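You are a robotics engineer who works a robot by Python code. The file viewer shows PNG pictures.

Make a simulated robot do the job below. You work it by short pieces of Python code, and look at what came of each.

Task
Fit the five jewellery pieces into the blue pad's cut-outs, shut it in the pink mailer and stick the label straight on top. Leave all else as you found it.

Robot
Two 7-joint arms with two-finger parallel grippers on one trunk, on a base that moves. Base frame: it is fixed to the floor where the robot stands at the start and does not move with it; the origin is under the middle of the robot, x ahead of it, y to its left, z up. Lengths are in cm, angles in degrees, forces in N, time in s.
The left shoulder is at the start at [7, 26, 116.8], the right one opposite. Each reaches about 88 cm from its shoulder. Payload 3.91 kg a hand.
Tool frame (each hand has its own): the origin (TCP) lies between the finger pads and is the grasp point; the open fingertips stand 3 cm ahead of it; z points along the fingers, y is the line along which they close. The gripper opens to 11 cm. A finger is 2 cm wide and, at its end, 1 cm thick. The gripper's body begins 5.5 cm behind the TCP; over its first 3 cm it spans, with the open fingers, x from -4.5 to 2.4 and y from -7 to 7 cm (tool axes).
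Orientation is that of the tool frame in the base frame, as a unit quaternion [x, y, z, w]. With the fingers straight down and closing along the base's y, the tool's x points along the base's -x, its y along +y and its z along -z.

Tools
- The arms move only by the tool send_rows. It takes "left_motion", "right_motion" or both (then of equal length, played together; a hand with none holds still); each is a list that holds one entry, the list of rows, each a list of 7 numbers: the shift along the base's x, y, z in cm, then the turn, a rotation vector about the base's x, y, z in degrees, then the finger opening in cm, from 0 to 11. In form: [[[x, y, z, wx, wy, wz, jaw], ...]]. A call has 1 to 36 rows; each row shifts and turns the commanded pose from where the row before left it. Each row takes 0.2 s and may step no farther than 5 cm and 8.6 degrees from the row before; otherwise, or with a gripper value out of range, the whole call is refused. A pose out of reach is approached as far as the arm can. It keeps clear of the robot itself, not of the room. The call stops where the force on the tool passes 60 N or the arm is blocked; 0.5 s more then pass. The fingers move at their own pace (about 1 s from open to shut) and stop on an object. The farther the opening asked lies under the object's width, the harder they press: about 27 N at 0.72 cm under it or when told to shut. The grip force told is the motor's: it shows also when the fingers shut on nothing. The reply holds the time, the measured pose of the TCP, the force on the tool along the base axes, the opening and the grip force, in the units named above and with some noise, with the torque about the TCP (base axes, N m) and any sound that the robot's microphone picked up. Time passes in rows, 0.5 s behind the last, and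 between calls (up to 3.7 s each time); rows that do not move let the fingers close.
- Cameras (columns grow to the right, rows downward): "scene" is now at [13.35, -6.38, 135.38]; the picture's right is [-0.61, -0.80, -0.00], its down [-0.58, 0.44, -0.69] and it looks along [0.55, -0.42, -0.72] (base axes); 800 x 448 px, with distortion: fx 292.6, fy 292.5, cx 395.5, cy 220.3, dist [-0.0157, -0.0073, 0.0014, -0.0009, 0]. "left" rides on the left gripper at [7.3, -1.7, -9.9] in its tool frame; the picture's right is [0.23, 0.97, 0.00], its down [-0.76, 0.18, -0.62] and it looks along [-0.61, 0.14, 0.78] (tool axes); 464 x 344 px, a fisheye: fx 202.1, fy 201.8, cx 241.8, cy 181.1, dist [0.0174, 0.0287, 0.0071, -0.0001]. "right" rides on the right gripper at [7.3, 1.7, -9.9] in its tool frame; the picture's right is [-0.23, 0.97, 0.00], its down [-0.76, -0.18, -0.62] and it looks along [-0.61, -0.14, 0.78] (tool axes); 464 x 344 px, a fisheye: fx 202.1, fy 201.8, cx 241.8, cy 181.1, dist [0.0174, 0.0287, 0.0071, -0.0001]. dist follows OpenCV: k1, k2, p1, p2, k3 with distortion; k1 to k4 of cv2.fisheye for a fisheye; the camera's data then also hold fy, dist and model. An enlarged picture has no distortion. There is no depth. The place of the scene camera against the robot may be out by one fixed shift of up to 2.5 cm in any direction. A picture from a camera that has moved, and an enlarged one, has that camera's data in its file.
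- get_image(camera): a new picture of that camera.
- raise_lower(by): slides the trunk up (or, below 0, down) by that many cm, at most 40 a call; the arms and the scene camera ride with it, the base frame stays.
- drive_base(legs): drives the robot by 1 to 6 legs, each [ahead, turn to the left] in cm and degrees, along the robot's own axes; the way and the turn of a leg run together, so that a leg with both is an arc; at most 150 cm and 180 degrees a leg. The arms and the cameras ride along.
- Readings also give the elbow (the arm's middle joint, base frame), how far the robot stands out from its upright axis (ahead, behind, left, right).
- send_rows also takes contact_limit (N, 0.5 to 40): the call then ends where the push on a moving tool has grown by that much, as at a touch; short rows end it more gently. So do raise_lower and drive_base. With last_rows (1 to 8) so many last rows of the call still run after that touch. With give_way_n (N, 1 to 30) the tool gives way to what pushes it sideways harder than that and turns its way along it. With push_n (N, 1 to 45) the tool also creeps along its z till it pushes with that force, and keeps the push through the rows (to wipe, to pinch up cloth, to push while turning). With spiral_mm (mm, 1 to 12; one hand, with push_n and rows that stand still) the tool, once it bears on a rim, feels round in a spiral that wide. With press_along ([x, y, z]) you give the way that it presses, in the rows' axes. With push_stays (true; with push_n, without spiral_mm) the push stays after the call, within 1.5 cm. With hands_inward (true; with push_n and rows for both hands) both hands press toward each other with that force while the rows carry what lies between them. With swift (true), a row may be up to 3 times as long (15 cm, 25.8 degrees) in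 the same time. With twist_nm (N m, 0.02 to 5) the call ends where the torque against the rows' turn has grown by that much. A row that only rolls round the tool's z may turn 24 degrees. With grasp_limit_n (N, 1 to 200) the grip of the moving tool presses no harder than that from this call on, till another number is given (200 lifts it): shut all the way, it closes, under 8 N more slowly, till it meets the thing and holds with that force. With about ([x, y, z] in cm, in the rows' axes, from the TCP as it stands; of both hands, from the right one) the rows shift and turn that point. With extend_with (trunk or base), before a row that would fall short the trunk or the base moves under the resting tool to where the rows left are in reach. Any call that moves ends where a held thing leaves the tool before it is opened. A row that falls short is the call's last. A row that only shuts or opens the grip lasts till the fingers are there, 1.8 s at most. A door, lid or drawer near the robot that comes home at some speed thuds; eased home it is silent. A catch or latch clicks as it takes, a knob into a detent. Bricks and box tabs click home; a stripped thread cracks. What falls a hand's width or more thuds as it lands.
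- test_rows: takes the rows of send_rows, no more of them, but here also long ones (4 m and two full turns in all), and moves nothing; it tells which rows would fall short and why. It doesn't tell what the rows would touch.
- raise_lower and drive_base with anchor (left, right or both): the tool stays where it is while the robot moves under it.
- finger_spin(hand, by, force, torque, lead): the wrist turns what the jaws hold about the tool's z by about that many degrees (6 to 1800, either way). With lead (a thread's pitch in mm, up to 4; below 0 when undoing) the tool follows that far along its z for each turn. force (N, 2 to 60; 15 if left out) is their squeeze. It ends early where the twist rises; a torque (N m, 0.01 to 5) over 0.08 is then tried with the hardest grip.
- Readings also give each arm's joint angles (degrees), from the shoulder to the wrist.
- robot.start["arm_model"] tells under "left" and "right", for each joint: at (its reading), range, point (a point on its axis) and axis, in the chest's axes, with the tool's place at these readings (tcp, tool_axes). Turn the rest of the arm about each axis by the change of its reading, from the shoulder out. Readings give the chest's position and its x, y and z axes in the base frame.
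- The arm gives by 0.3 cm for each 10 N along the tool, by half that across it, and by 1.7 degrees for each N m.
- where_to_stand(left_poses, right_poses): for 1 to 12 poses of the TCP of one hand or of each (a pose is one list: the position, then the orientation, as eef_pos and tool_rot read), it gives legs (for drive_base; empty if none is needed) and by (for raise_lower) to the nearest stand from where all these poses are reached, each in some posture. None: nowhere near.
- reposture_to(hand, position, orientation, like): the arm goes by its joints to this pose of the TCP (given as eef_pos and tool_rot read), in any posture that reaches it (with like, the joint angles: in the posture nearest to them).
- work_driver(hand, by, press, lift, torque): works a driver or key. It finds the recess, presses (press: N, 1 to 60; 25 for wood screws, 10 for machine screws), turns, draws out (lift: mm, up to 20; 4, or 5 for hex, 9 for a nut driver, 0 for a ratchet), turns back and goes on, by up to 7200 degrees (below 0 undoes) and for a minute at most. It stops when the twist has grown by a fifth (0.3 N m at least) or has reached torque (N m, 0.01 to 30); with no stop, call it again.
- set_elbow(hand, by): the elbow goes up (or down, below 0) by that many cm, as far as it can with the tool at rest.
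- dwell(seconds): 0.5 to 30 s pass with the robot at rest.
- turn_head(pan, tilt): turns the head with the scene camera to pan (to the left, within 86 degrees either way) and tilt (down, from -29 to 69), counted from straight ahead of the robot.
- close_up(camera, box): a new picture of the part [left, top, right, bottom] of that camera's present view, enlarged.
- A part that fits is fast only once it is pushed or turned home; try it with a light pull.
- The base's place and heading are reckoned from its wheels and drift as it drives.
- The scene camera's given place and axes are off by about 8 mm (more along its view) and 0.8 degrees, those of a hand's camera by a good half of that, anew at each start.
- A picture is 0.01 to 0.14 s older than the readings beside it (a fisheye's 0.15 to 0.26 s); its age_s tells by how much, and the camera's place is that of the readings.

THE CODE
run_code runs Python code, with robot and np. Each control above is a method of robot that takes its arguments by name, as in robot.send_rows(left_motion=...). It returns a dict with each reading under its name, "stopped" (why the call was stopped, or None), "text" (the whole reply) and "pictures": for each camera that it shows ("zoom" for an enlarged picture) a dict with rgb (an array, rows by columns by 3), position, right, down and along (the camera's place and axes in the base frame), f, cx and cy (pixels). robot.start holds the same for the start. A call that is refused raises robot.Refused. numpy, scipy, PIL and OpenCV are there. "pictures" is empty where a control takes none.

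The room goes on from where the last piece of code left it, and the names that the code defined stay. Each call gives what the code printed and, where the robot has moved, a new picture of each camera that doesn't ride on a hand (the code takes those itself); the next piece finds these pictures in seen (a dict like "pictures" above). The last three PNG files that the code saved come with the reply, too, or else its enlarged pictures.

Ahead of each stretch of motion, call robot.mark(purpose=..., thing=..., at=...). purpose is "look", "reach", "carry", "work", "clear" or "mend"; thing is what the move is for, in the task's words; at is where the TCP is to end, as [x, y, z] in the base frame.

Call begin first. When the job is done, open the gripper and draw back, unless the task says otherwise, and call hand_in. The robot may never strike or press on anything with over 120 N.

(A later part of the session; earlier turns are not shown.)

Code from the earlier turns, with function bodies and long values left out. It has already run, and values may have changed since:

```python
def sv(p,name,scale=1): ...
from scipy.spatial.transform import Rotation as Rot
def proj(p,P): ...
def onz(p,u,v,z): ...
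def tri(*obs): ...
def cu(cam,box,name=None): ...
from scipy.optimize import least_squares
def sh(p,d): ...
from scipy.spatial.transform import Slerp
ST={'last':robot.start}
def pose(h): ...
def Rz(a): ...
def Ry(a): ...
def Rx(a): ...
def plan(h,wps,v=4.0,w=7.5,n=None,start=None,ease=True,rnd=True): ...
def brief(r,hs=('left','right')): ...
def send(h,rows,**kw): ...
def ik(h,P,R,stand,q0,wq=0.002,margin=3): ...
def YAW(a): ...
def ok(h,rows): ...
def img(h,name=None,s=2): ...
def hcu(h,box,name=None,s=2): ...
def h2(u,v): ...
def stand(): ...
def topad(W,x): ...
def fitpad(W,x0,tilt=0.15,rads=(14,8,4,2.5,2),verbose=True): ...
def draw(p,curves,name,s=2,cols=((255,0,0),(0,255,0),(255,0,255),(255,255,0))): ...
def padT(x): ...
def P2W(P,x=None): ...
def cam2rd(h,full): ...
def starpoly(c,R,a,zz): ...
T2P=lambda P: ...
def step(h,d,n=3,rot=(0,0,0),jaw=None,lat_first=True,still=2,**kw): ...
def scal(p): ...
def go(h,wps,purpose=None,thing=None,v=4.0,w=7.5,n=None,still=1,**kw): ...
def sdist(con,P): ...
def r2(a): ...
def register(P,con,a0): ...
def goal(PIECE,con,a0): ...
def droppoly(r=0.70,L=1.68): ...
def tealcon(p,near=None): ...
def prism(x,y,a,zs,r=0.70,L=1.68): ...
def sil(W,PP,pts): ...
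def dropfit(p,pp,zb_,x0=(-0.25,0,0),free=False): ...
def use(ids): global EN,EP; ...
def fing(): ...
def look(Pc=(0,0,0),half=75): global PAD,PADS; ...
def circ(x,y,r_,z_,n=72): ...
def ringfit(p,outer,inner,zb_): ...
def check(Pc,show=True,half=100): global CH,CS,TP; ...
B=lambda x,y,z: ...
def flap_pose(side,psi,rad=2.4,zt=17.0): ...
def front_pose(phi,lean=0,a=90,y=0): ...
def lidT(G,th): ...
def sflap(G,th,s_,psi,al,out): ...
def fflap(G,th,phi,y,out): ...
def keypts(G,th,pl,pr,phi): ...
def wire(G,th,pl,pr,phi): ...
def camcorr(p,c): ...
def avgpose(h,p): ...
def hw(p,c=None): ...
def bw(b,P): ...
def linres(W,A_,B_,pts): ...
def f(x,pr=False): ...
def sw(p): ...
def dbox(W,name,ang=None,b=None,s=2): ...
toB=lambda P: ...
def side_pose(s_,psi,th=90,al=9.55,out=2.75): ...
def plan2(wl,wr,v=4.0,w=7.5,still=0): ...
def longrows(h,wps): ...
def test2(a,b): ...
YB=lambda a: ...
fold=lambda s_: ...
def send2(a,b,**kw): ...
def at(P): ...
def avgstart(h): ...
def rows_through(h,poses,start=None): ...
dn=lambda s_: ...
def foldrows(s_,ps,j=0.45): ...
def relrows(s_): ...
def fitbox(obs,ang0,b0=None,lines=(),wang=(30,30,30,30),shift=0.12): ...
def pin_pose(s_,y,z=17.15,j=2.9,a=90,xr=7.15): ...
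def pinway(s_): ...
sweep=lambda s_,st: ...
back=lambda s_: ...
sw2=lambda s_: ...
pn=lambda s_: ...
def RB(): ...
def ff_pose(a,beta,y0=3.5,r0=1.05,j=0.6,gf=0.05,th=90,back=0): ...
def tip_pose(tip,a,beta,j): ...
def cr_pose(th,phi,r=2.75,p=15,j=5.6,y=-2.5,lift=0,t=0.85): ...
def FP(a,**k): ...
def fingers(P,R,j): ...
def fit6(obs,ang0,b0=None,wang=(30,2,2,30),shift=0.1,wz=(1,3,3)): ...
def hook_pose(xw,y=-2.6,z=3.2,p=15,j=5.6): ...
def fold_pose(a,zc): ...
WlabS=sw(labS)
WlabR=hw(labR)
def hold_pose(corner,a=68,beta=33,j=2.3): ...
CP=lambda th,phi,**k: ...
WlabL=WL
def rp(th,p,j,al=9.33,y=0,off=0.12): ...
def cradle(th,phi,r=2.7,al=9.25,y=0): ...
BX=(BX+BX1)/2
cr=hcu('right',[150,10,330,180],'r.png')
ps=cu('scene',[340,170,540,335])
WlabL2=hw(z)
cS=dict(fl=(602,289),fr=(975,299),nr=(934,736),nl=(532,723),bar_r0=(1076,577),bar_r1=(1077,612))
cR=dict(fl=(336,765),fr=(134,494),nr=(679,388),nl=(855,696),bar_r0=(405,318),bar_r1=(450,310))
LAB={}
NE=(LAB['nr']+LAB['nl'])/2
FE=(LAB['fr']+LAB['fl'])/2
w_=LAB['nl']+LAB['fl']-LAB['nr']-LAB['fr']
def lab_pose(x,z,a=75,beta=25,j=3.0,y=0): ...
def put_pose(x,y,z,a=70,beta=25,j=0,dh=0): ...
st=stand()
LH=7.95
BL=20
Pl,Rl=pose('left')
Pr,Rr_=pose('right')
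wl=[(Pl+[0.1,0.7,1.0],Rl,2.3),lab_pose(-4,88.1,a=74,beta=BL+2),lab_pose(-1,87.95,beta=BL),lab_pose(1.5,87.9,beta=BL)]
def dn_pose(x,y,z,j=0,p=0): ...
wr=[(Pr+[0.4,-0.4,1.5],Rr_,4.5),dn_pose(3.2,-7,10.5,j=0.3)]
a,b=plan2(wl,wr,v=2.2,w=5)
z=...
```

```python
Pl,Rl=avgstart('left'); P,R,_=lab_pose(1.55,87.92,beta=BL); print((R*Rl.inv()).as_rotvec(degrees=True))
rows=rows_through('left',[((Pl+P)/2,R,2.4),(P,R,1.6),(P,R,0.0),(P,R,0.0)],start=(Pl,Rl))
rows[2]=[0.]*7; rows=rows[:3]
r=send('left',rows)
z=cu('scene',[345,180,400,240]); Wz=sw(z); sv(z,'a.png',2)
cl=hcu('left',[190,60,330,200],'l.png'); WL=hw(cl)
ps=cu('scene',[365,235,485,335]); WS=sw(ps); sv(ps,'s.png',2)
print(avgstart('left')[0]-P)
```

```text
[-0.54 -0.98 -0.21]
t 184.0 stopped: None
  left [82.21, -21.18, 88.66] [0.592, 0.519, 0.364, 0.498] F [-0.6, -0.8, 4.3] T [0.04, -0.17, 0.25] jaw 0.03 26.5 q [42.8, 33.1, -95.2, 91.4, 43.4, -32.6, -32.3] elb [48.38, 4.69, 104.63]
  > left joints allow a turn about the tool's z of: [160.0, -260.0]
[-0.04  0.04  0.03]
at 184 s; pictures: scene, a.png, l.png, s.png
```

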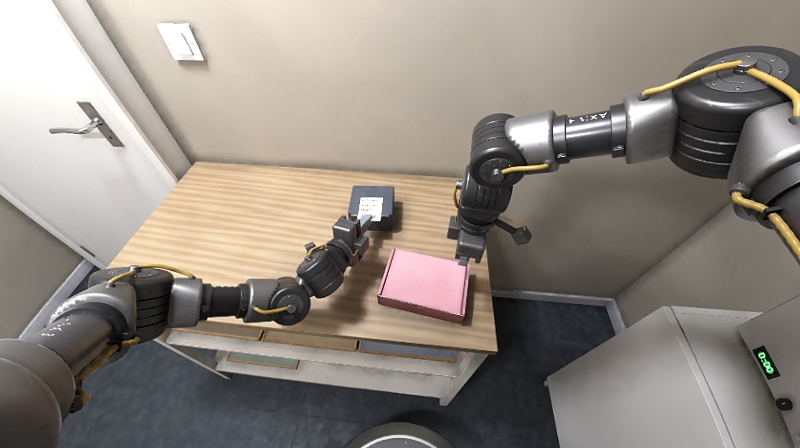

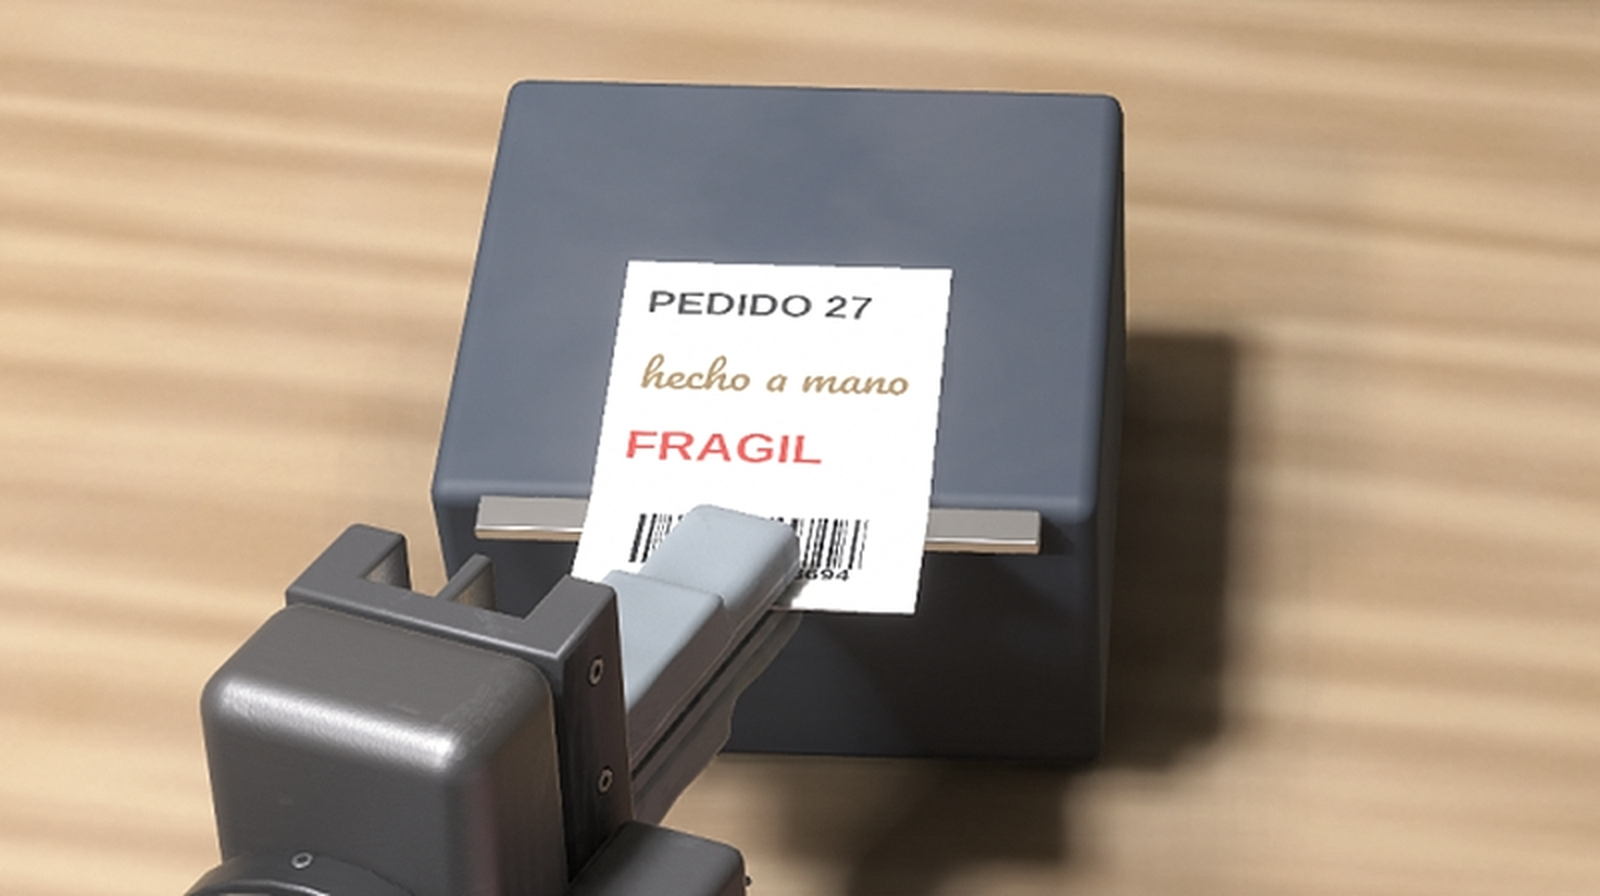

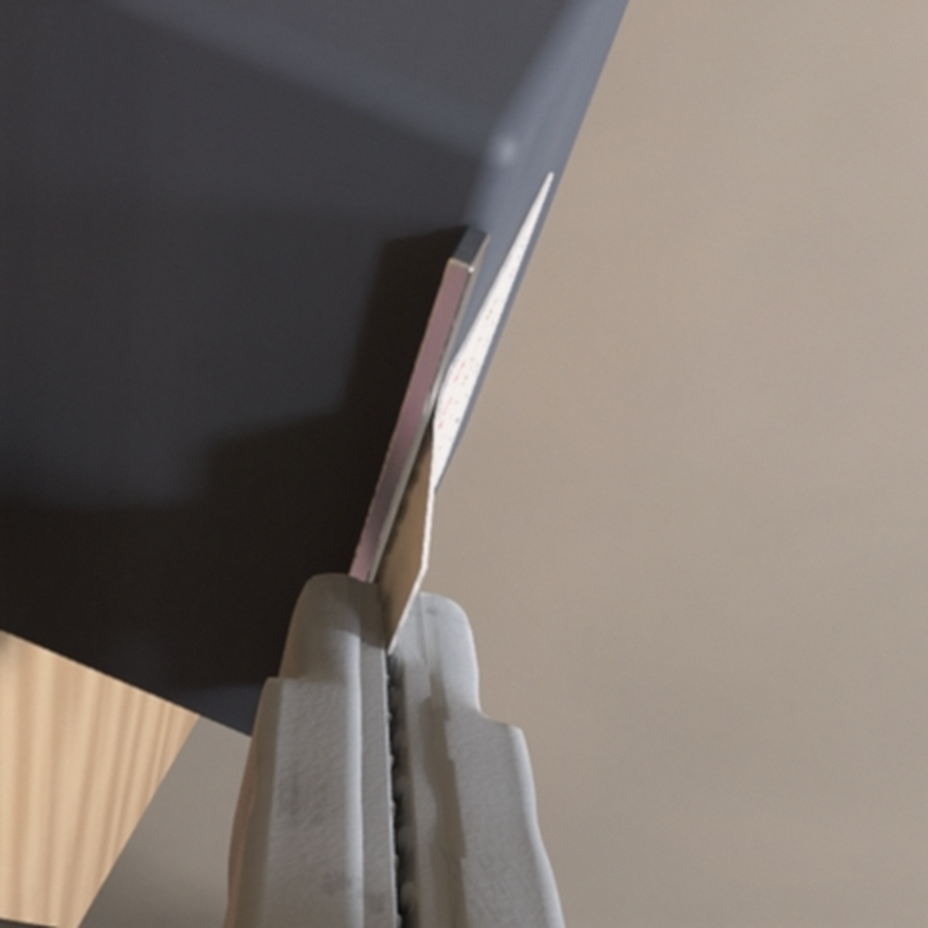

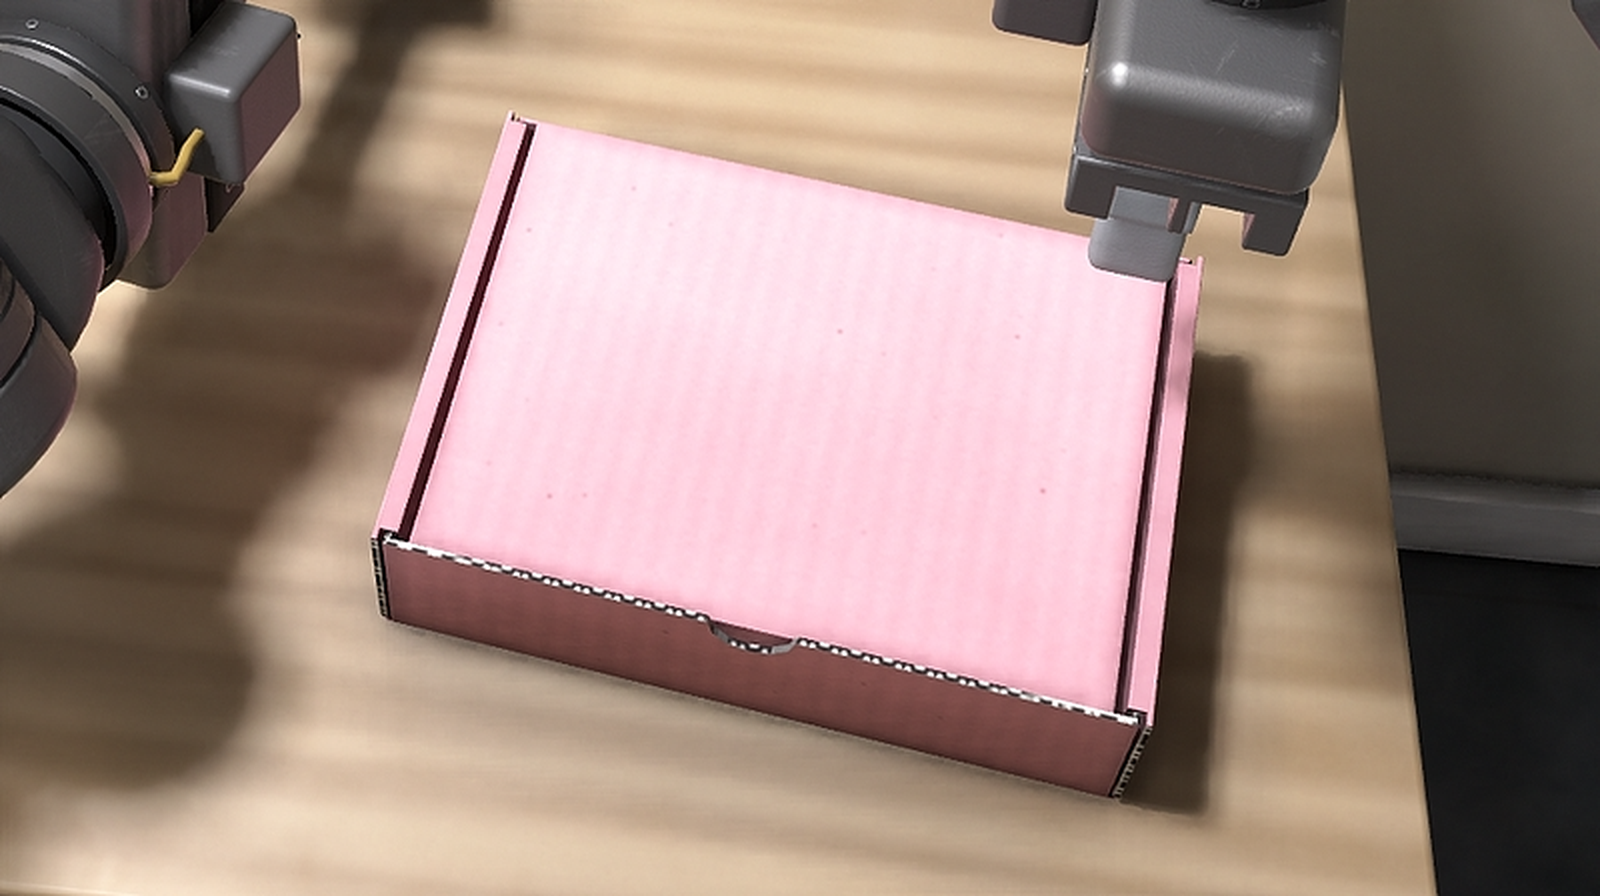

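```python
BX,ANG=fitbox([(WS,{'FLt':(371,538),'FLb':(381,614),'FRt':(1153,727),'FRb':(1118,800),'BLt':(510,112),'BRt':(1204,257)})],np.array([0,88,88,90.]),wang=(1,1,1,1),shift=0.02)
Pl,Rl=avgstart('left')
L=[lab_pose(1.55+0.03*(z-87.92)**2,z,a=75-5*max(0,z-88.6)/3.6,beta=BL,j=0) for z in (88.15,88.45,88.8,89.25,89.75,90.25,90.75,91.25,91.75,92.2)]
rows=rows_through('left',L,start=(Pl,Rl))
robot.mark(purpose='work',thing='label, peeled off the dispenser',at=at(L[-1][0]))
r=send('left',rows,contact_limit=14)
z=cu('scene',[340,165,400,235]); Wz=sw(z); sv(z,'a.png',2)
cl=hcu('left',[170,40,330,200],'l.png'); WL=hw(cl)
```

```text
{'FLt': [1.3, -0.7], 'FLb': [0.4, 0.5], 'FRt': [-1.1, -0.4], 'FRb': [0.1, -0.8], 'BLt': [0.3, 0.9], 'BRt': [-0.9, 2.5]}
box [ 71.6  -38.22  -4.19] ang [-0. 88. 88. 90.] cam [-0. -0. -0.]
t 186.6 stopped: None
  left [82.91, -21.08, 92.92] [0.605, 0.545, 0.331, 0.477] F [-0.2, 0.0, -0.1] T [0.02, 0.02, 0.0] jaw 0.02 26.1 q [48.8, 37.1, -93.0, 100.6, 31.4, -42.0, -25.2] elb [49.37, 7.61, 108.34]
  > left joints allow a turn about the tool's z of: [170.0, -250.0]
at 187 s; pictures: scene, a.png, l.png
```

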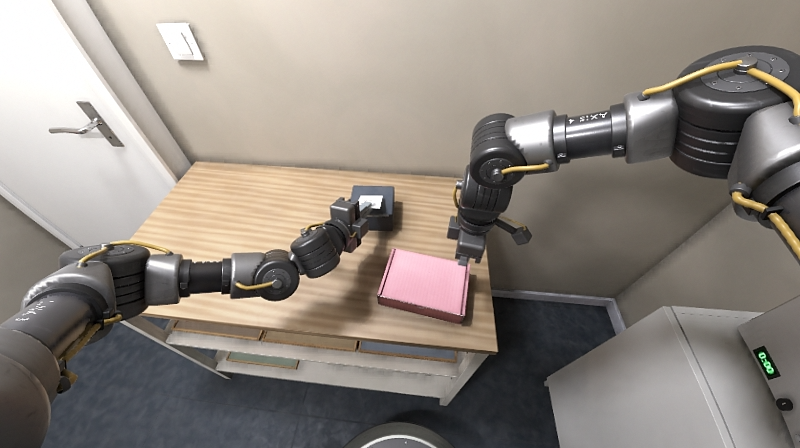

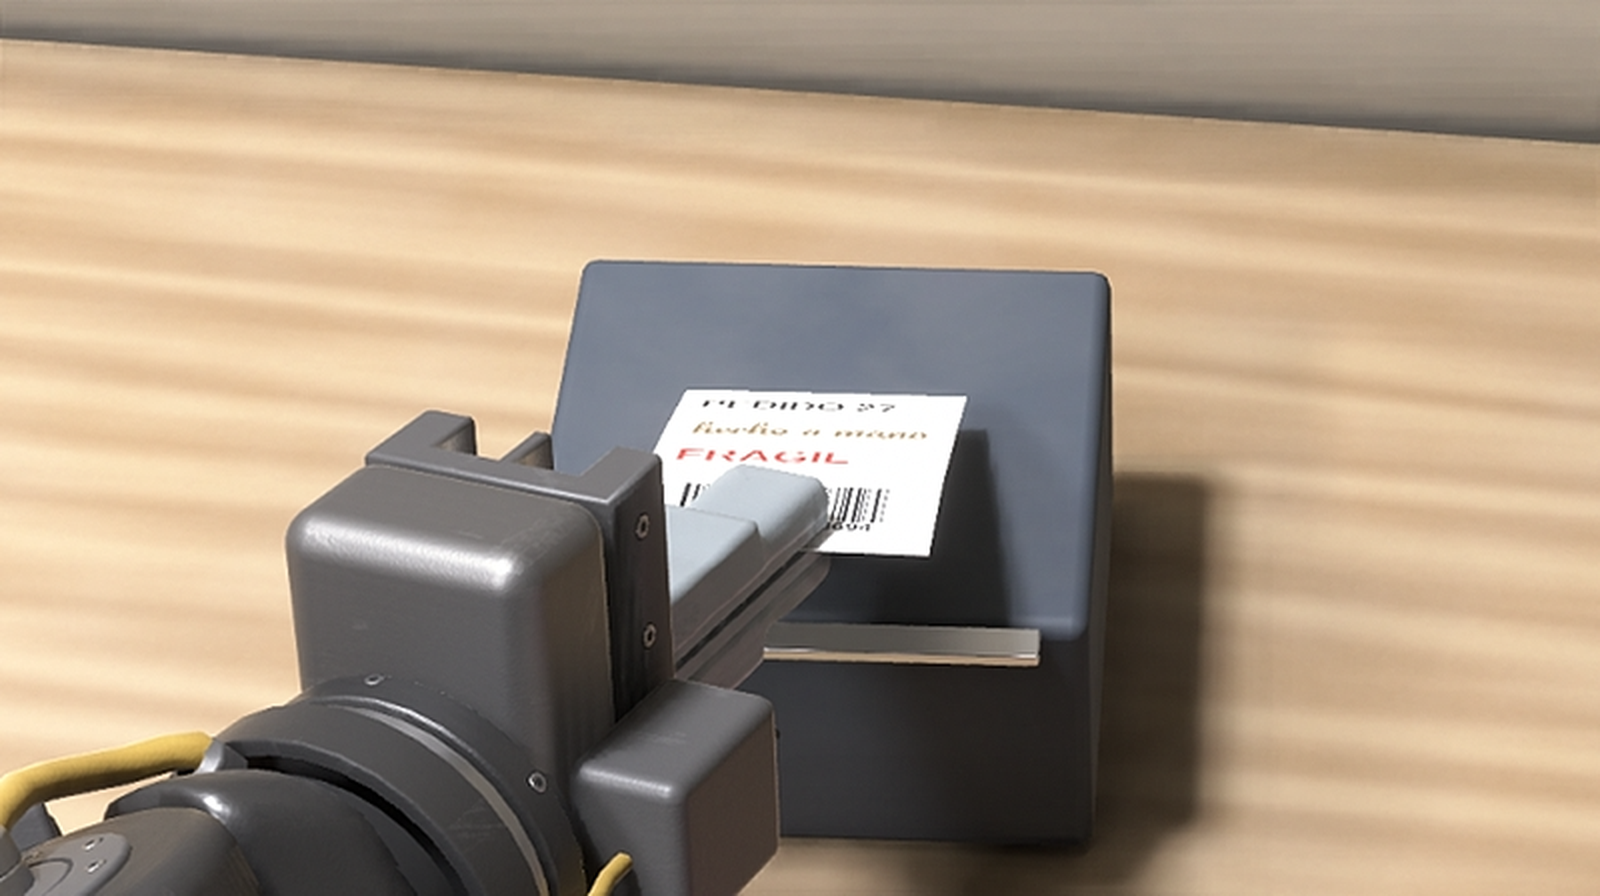

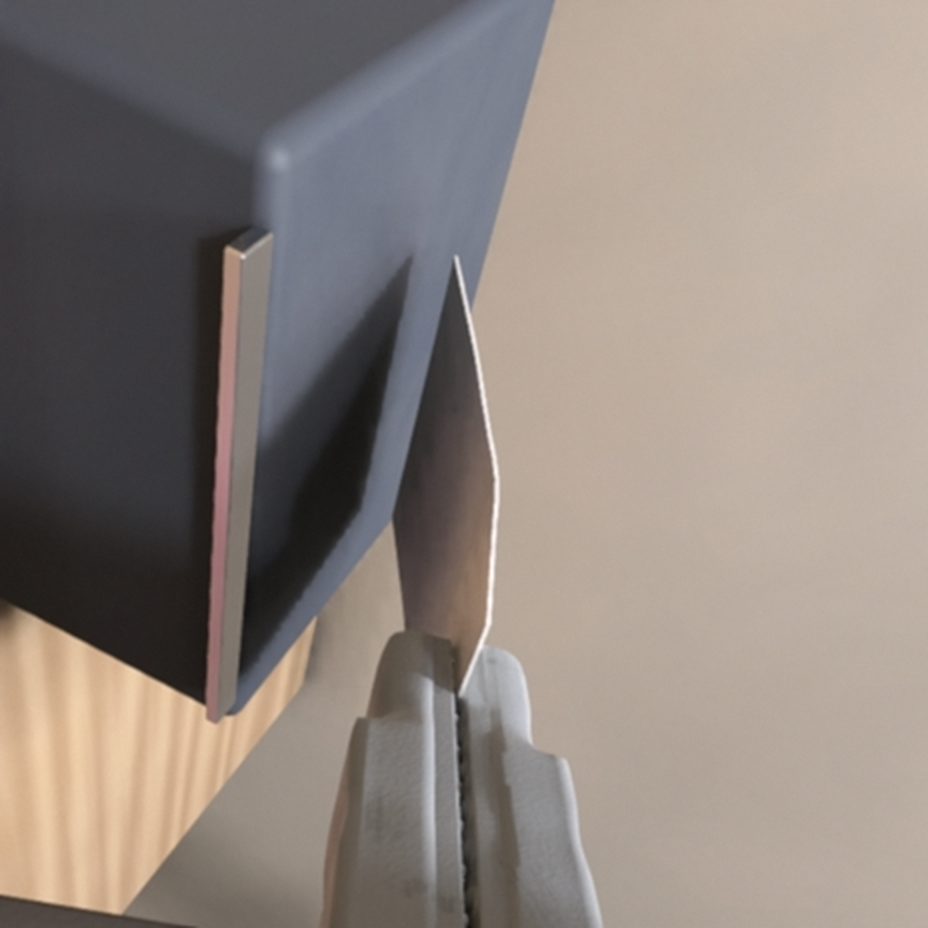

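```python
Pl,Rl=avgstart('left'); tip=Pl+Rl.apply([0,0,3])
def tl(P): return Rz(LH).inv().apply(np.array(P)-tip)
for k,s_,l_ in (('fl',(685,390),(456,256)),('fr',(968,395),(392,515))):
    t=tri((Wz,*h2(*s_)),(WL,*h2(*l_))); print(k,tl(t[0]),t[1])
def labpts(x,Lg=(3.0,3.0,3.0)):
    # x: near-edge offset along pad plane, lateral, yaw in the pad plane, bends
    R0=Rz(LH).inv()*Rl*(Rx(-BL)*YAW(90)).inv()*Ry(90)*Rz(x[2])
    p=R0.apply([x[0],x[1],0]); out=[p]; ang=0
    for Ls,b_ in zip(Lg,(0,x[3],x[4])):
        ang+=b_; p=p+(R0*Ry(ang)).apply([Ls,0,0]); out.append(p)
    w=R0.apply([0,3.0,0]); out=np.array(out); return tip+Rz(LH).apply(out+w),tip+Rz(LH).apply(out-w)
def f(x):
    Lft,Rgt=labpts(x,(x[5],(x[6]-x[5])/2,(x[6]-x[5])/2))
    Ws=sh(Wz,x[7:10])
    e=[proj(Ws,np.array([Lft[3],Rgt[3],Rgt[0]]))-[h2(685,390),h2(968,395),h2(931,556)],proj(WL,np.array([Lft[3],Lft[1],Lft[0],Rgt[3]]))-[h2(456,256),h2(497,475),h2(491,622),h2(392,515)]]
    return np.r_[np.concatenate(e).ravel(),(x[4]-3)/3,(x[6]-8.95)/0.05,x[7:10]/0.1]
s=least_squares(f,[-1.5,0,0,10,3,3,9,0,0,0]); print(s.x,s.fun.round(1))
Lft,Rgt=labpts(s.x,(s.x[5],(s.x[6]-s.x[5])/2,(s.x[6]-s.x[5])/2)); print(tl(Lft),tl(Rgt))
```

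```text
fl [ 6.68  3.04 -3.55] [0.03 0.03]
fr [ 6.83 -3.02 -3.61] [0.04 0.04]
[-1.26  0.01 -0.19  7.91  2.77  3.05  9.    0.14 -0.01  0.04] [ 1.6  0.8 -0.3  2.7 -1.1 -3.6  1.6 -0.5  0.5  0.  -0.9  0.6  1.8  0.4 -0.1  1.   1.4 -0.1  0.4]
[[-1.17  3.01  0.43]
 [ 1.69  3.   -0.63]
 [ 4.31  2.98 -2.04]
 [ 6.86  2.97 -3.57]] [[-1.2  -2.99  0.45]
 [ 1.66 -3.   -0.62]
 [ 4.28 -3.02 -2.03]
 [ 6.83 -3.03 -3.56]]
at 187 s; pictures: none, as the robot has not moved
```

```python
PP=lambda x,z,y=0,**k: put_pose(x,y,z,**{**dict(a=70,beta=BL,j=0,dh=0.19),**k})
Pe,Re,_=PP(-2.3,9.0); sl=Slerp([0,1],Rot.concatenate([Rl,Re]))
wp=[(Pl+[-1.2,-0.5,0.6],sl(0.05),0),(np.r_[(Pl*0.48+Pe*0.52)[:2],Pl[2]+0.5],sl(0.55),0),(Pe+[1.2,1.1,1.0],sl(0.97),0),(Pe,Re,0)]
rows=plan('left',wp,v=2.4,start=(Pl,Rl)); rows+=[[0.]*7]
if ok('left',rows):
    robot.mark(purpose='carry',thing='label',at=at(PP(-3.15,5.9)[0]))
    r=send('left',rows)
    ps=cu('scene',[365,235,485,335]); WS=sw(ps); sv(ps,'a.png',2)
    cl=hcu('left',[170,40,330,200],'l.png'); WL=hw(cl)
    cr=hcu('right',[180,60,350,210],'r.png'); WR=hw(cr)
    Pl,Rl=avgstart('left'); print(Pl-Pe,(Rl*Re.inv()).as_rotvec(degrees=True))
```

```text
t 189.2 stopped: None
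  left [66.77, -36.83, 89.84] [0.658, 0.478, 0.281, 0.511] F [-0.2, 0.3, -0.5] T [-0.05, 0.03, 0.0] jaw 0.02 25.8 q [32.5, 22.2, -101.6, 111.7, 61.0, -41.7, -63.5] elb [45.39, -1.86, 98.53]
  > left joints allow a turn about the tool's z of: [110.0, -250.0]
[ 0.02 -0.   -0.02] [-0.19 -0.04 -0.04]
at 189 s; pictures: scene, a.png, l.png, r.png
```

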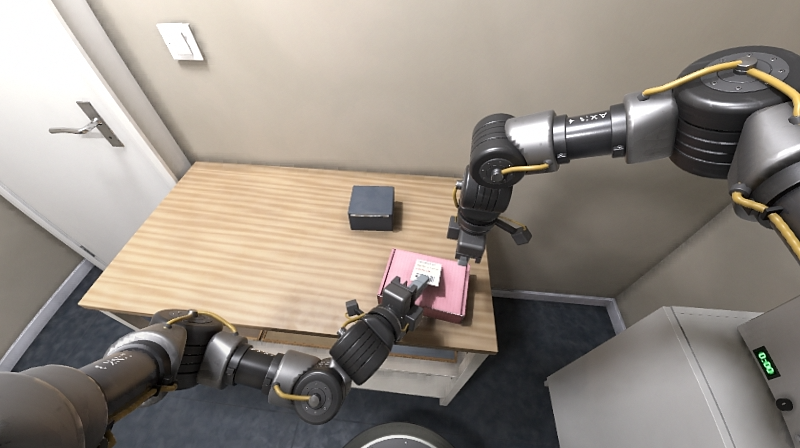

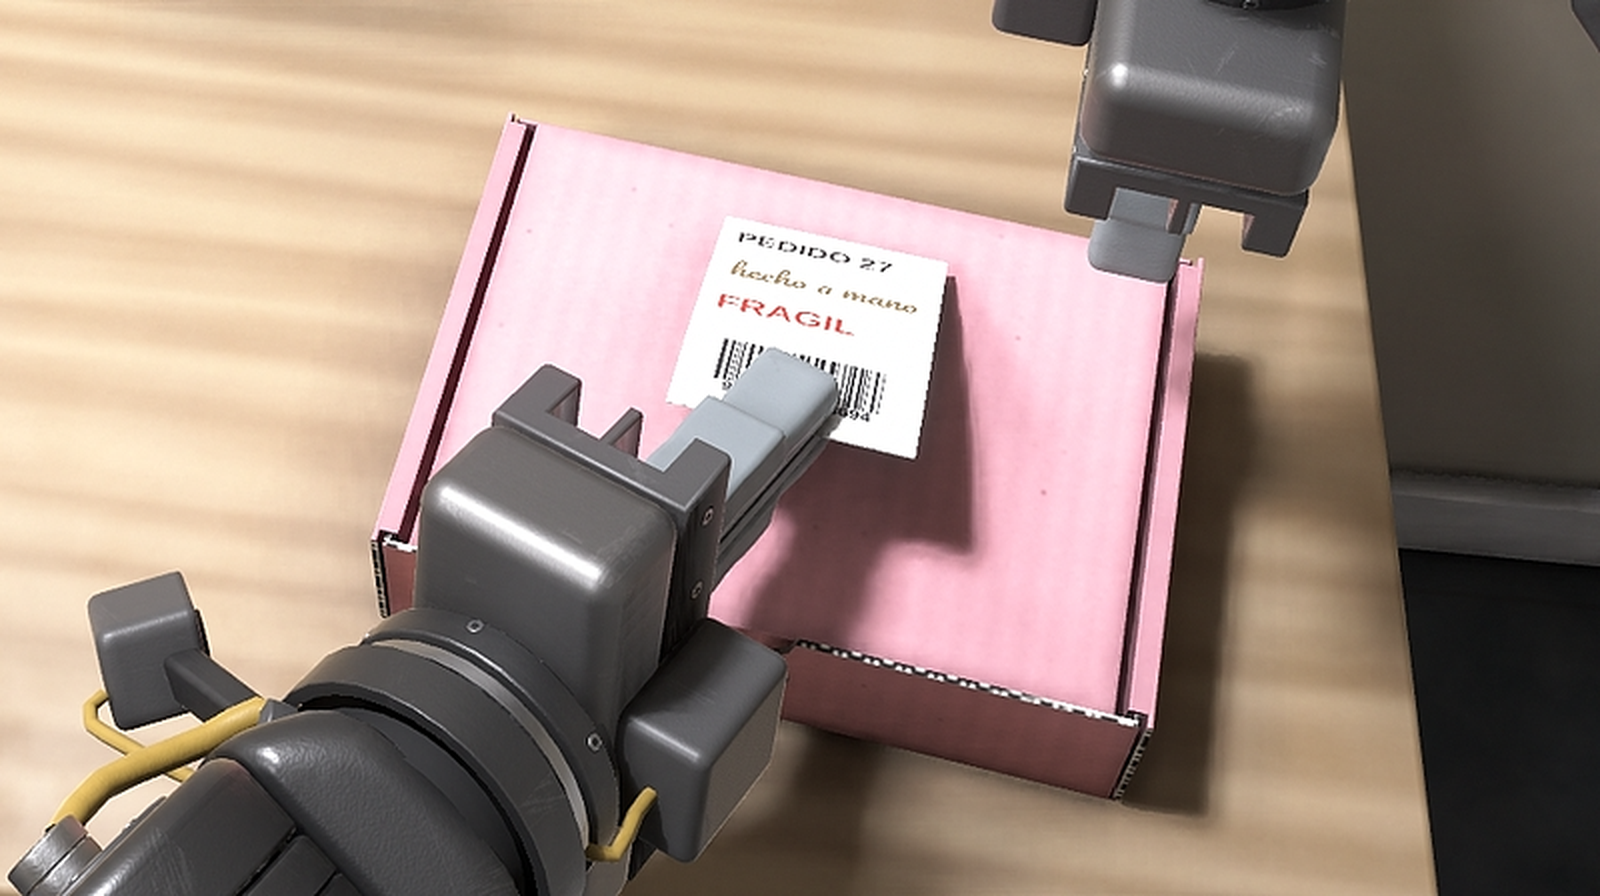

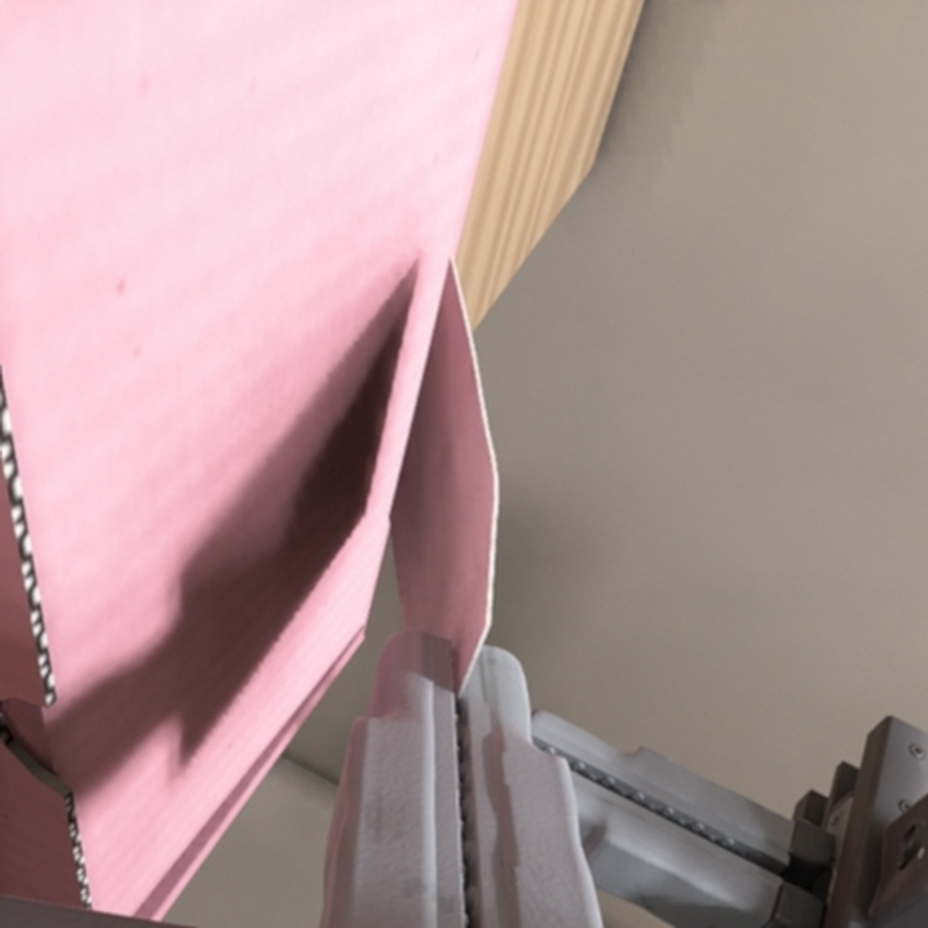

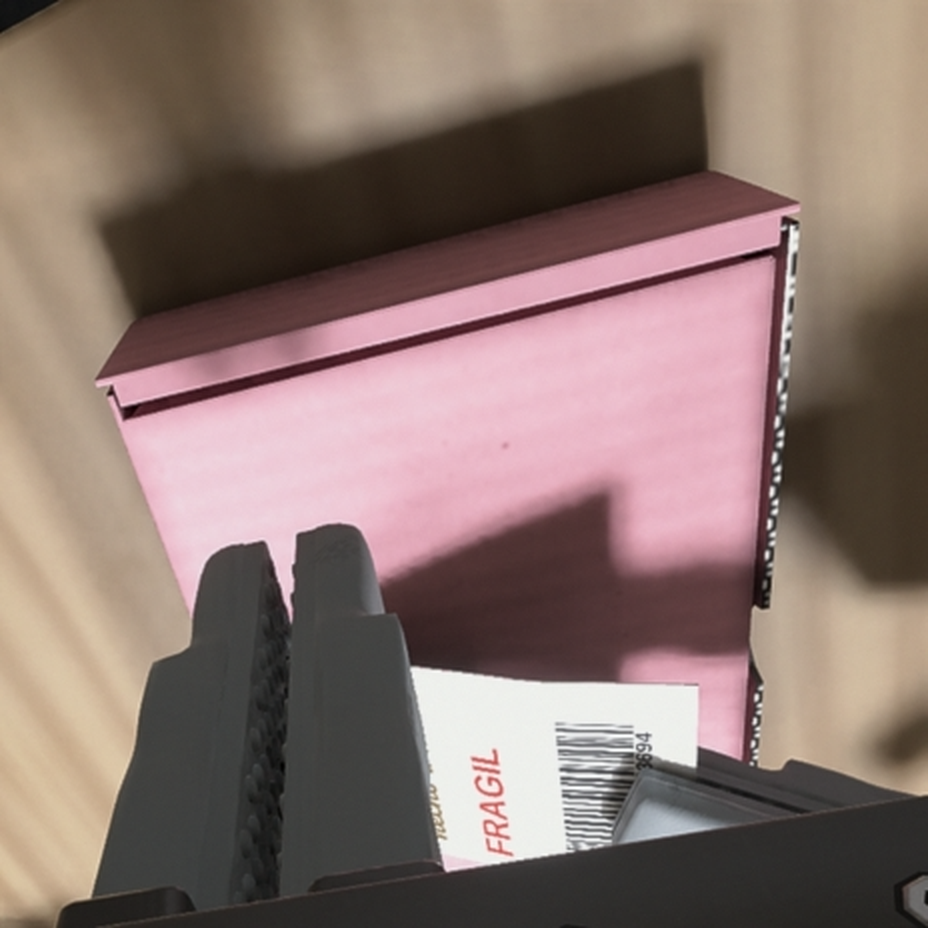

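```python
for k,s_,l_ in (('fl',(727,216),(452,257)),('fr',(948,262),(389,515)),('nl',(666,401),(491,622))):
    t=tri((WS,*h2(*s_)),(WL,*h2(*l_))); print(k,toB(t[0]),t[1])
print('nr',toB(tri((WS,*h2(916,459)),(WR,*h2(698,686)))[0]))
for nm,p1,p2,z in (('far edge',(727,216),(948,262),85.35),('near edge',(666,401),(916,459),89.4),('lid back edge',(540,125),(1085,240),84.65),('front wall',(386,542),(1138,723),84.62)):
    A,B=toB(onz(WS,*h2(*p1),z)),toB(onz(WS,*h2(*p2),z)); print(nm,A,B,np.degrees(np.arctan2(-(A-B)[0],(A-B)[1])).round(2))
```

```text
fl [4.41 3.   5.4 ] [0.01 0.01]
fr [ 4.5  -2.99  5.36] [0.01 0.01]
nl [-3.58  3.08  9.41] [0.06 0.06]
nr [-3.57 -2.94  9.39]
far edge [4.45 3.02 5.35] [ 4.51 -2.99  5.35] 0.65
near edge [-3.63  3.03  9.4 ] [-3.64 -2.99  9.4 ] -0.07
lid back edge [6.52 8.77 4.65] [ 6.59 -6.49  4.65] 0.25
front wall [-6.63  9.34  4.62] [-6.56 -9.34  4.62] 0.2
at 189 s; pictures: none, as the robot has not moved
```

```python
L=[PP(x,z) for x,z in ((-2.28,8.7),(-2.3,8.35),(-2.5,8.0),(-2.69,7.6),(-2.85,7.2),(-2.96,6.8),(-3.05,6.4),(-3.1,6.1),(-3.12,5.92))]
a=rows_through('left',L,start=(Pl,Rl))
b=plan('right',[dn_pose(3.1,-1.0,8.6,j=0.3),dn_pose(3.0,0,6.0,j=0.3)],n=len(a),start=avgstart('right'))
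if test2(a,b):
    r=send2(a,b)
    ps=cu('scene',[365,235,485,335]); WS=sw(ps); sv(ps,'a.png',2)
    cl=hcu('left',[190,40,350,200],'l.png'); WL=hw(cl)
    cr=hcu('right',[180,60,350,210],'r.png'); WR=hw(cr)
    Pl,Rl=avgstart('left'); print(toB(Pl+Rl.apply([0,0,3])))
```

```text
every row is in reach
t 191.4 stopped: None
  left [65.74, -36.62, 86.81] [0.658, 0.478, 0.281, 0.511] F [0.2, -0.2, 0.1] T [-0.03, 0.01, -0.01] jaw 0.02 26.2 q [30.1, 22.1, -102.4, 107.0, 60.0, -37.4, -60.4] elb [43.75, -1.81, 97.71]
  right [74.58, -38.39, 88.94] [-0.681, 0.732, -0.001, -0.001] F [0.6, 0.4, -0.1] T [0.01, -0.01, -0.02] jaw 0.33 0.1 q [88.3, -4.5, -119.7, 75.0, -61.0, 5.7, 89.8] elb [67.81, -58.09, 126.47]
  > left joints allow a turn about the tool's z of: [120.0, -260.0]
  > right joints allow a turn about the tool's z of: [90.0, -280.0]
[-3.21  0.14  5.9 ]
at 191 s; pictures: scene, a.png, l.png, r.png
```

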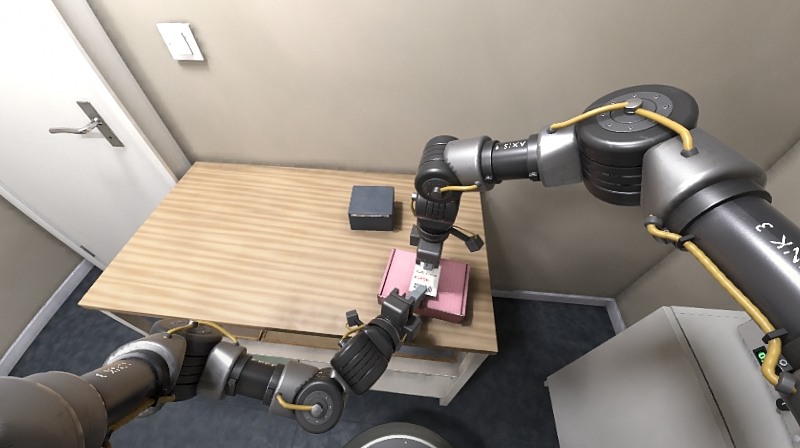

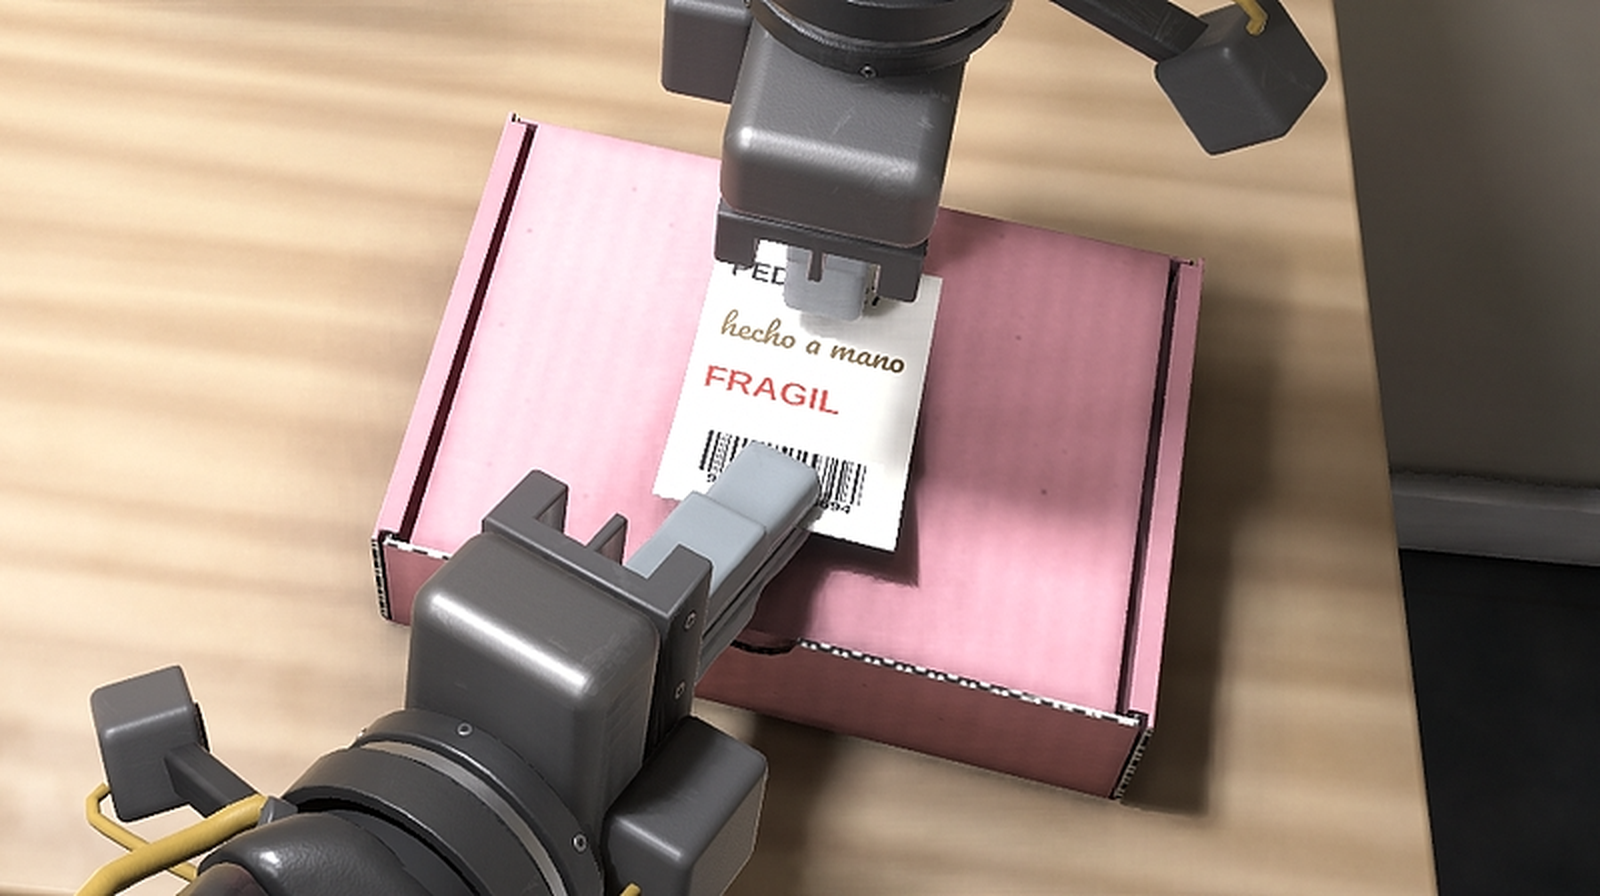

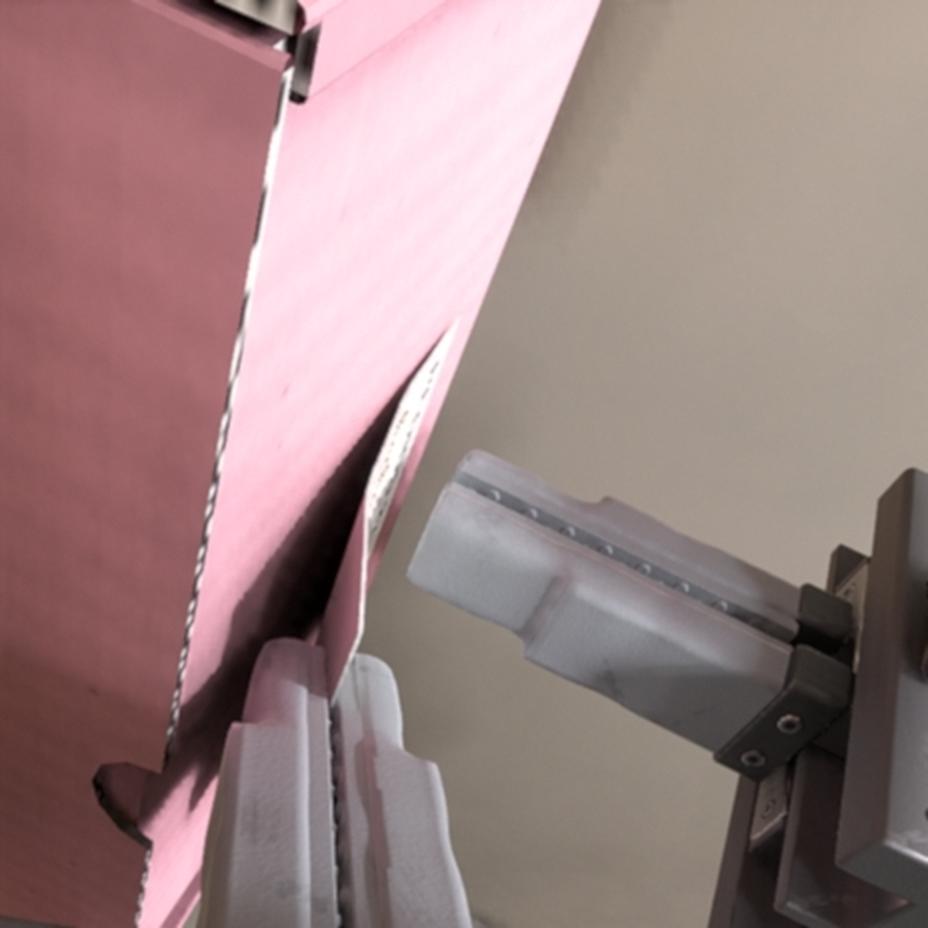

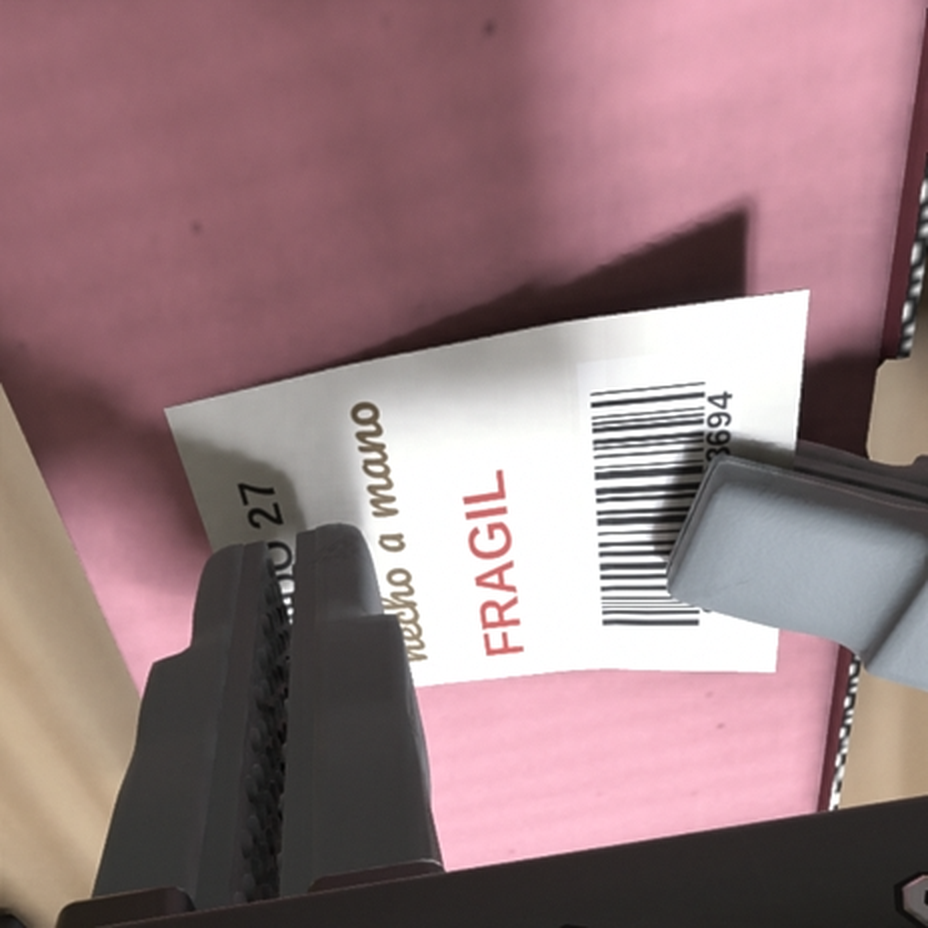

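```python
robot.mark(purpose='work',thing='label, pressed on the lid',at=at(dn_pose(3.0,0,4.7)[0]))
rows=[[0,0,-0.5,0,0,0,0.3],[0,0,-0.45,0,0,0,0.3],[0,0,-0.25,0,0,0,0.3]]+[[0,0,-0.14,0,0,0,0.3]]*7
r=send('right',rows,contact_limit=14); brief(r,('left',))
ps=cu('scene',[365,235,485,335]); WS=sw(ps); sv(ps,'a.png',2)
cl=hcu('left',[190,40,350,200],'l.png'); WL=hw(cl)
cr=hcu('right',[180,60,350,210],'r.png'); WR=hw(cr)
```

```text
t 193.5 stopped: stopped in row 8 (right hand): the force on the tool changed by as much as was asked; the commanded pose now lies on the row's line, as far along as the tool got
  right [74.69, -38.5, 87.83] [-0.68, 0.733, -0.001, 0.001] F [0.9, -0.2, 2.6] T [-0.03, -0.02, -0.02] jaw 0.34 0.3 q [87.7, -5.0, -121.6, 73.9, -59.2, 6.0, 89.7] elb [67.84, -57.94, 125.94]
  > right joints allow a turn about the tool's z of: [90.0, -270.0]
  > stopped in row 8 (right hand): the force on the tool changed by as much as was asked; the commanded pose now lies on the row's line, as far along as the tool got
t 193.5 stopped: stopped in row 8 (right hand): the force on the tool changed by as much as was asked; the commanded pose now lies on the row's line, as far along as the tool got
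  left [65.94, -36.82, 86.92] [0.658, 0.477, 0.28, 0.511] F [1.0, 0.0, -1.0] T [0.0, -0.01, -0.02] jaw 0.02 26.9 q [30.2, 22.1, -102.3, 106.9, 59.8, -37.5, -60.3] elb [43.75, -1.81, 97.71]
  > right joints allow a turn about the tool's z of: [90.0, -270.0]
  > stopped in row 8 (right hand): the force on the tool changed by as much as was asked; the commanded pose now lies on the row's line, as far along as the tool got
at 193 s; pictures: scene, a.png, l.png, r.png
```

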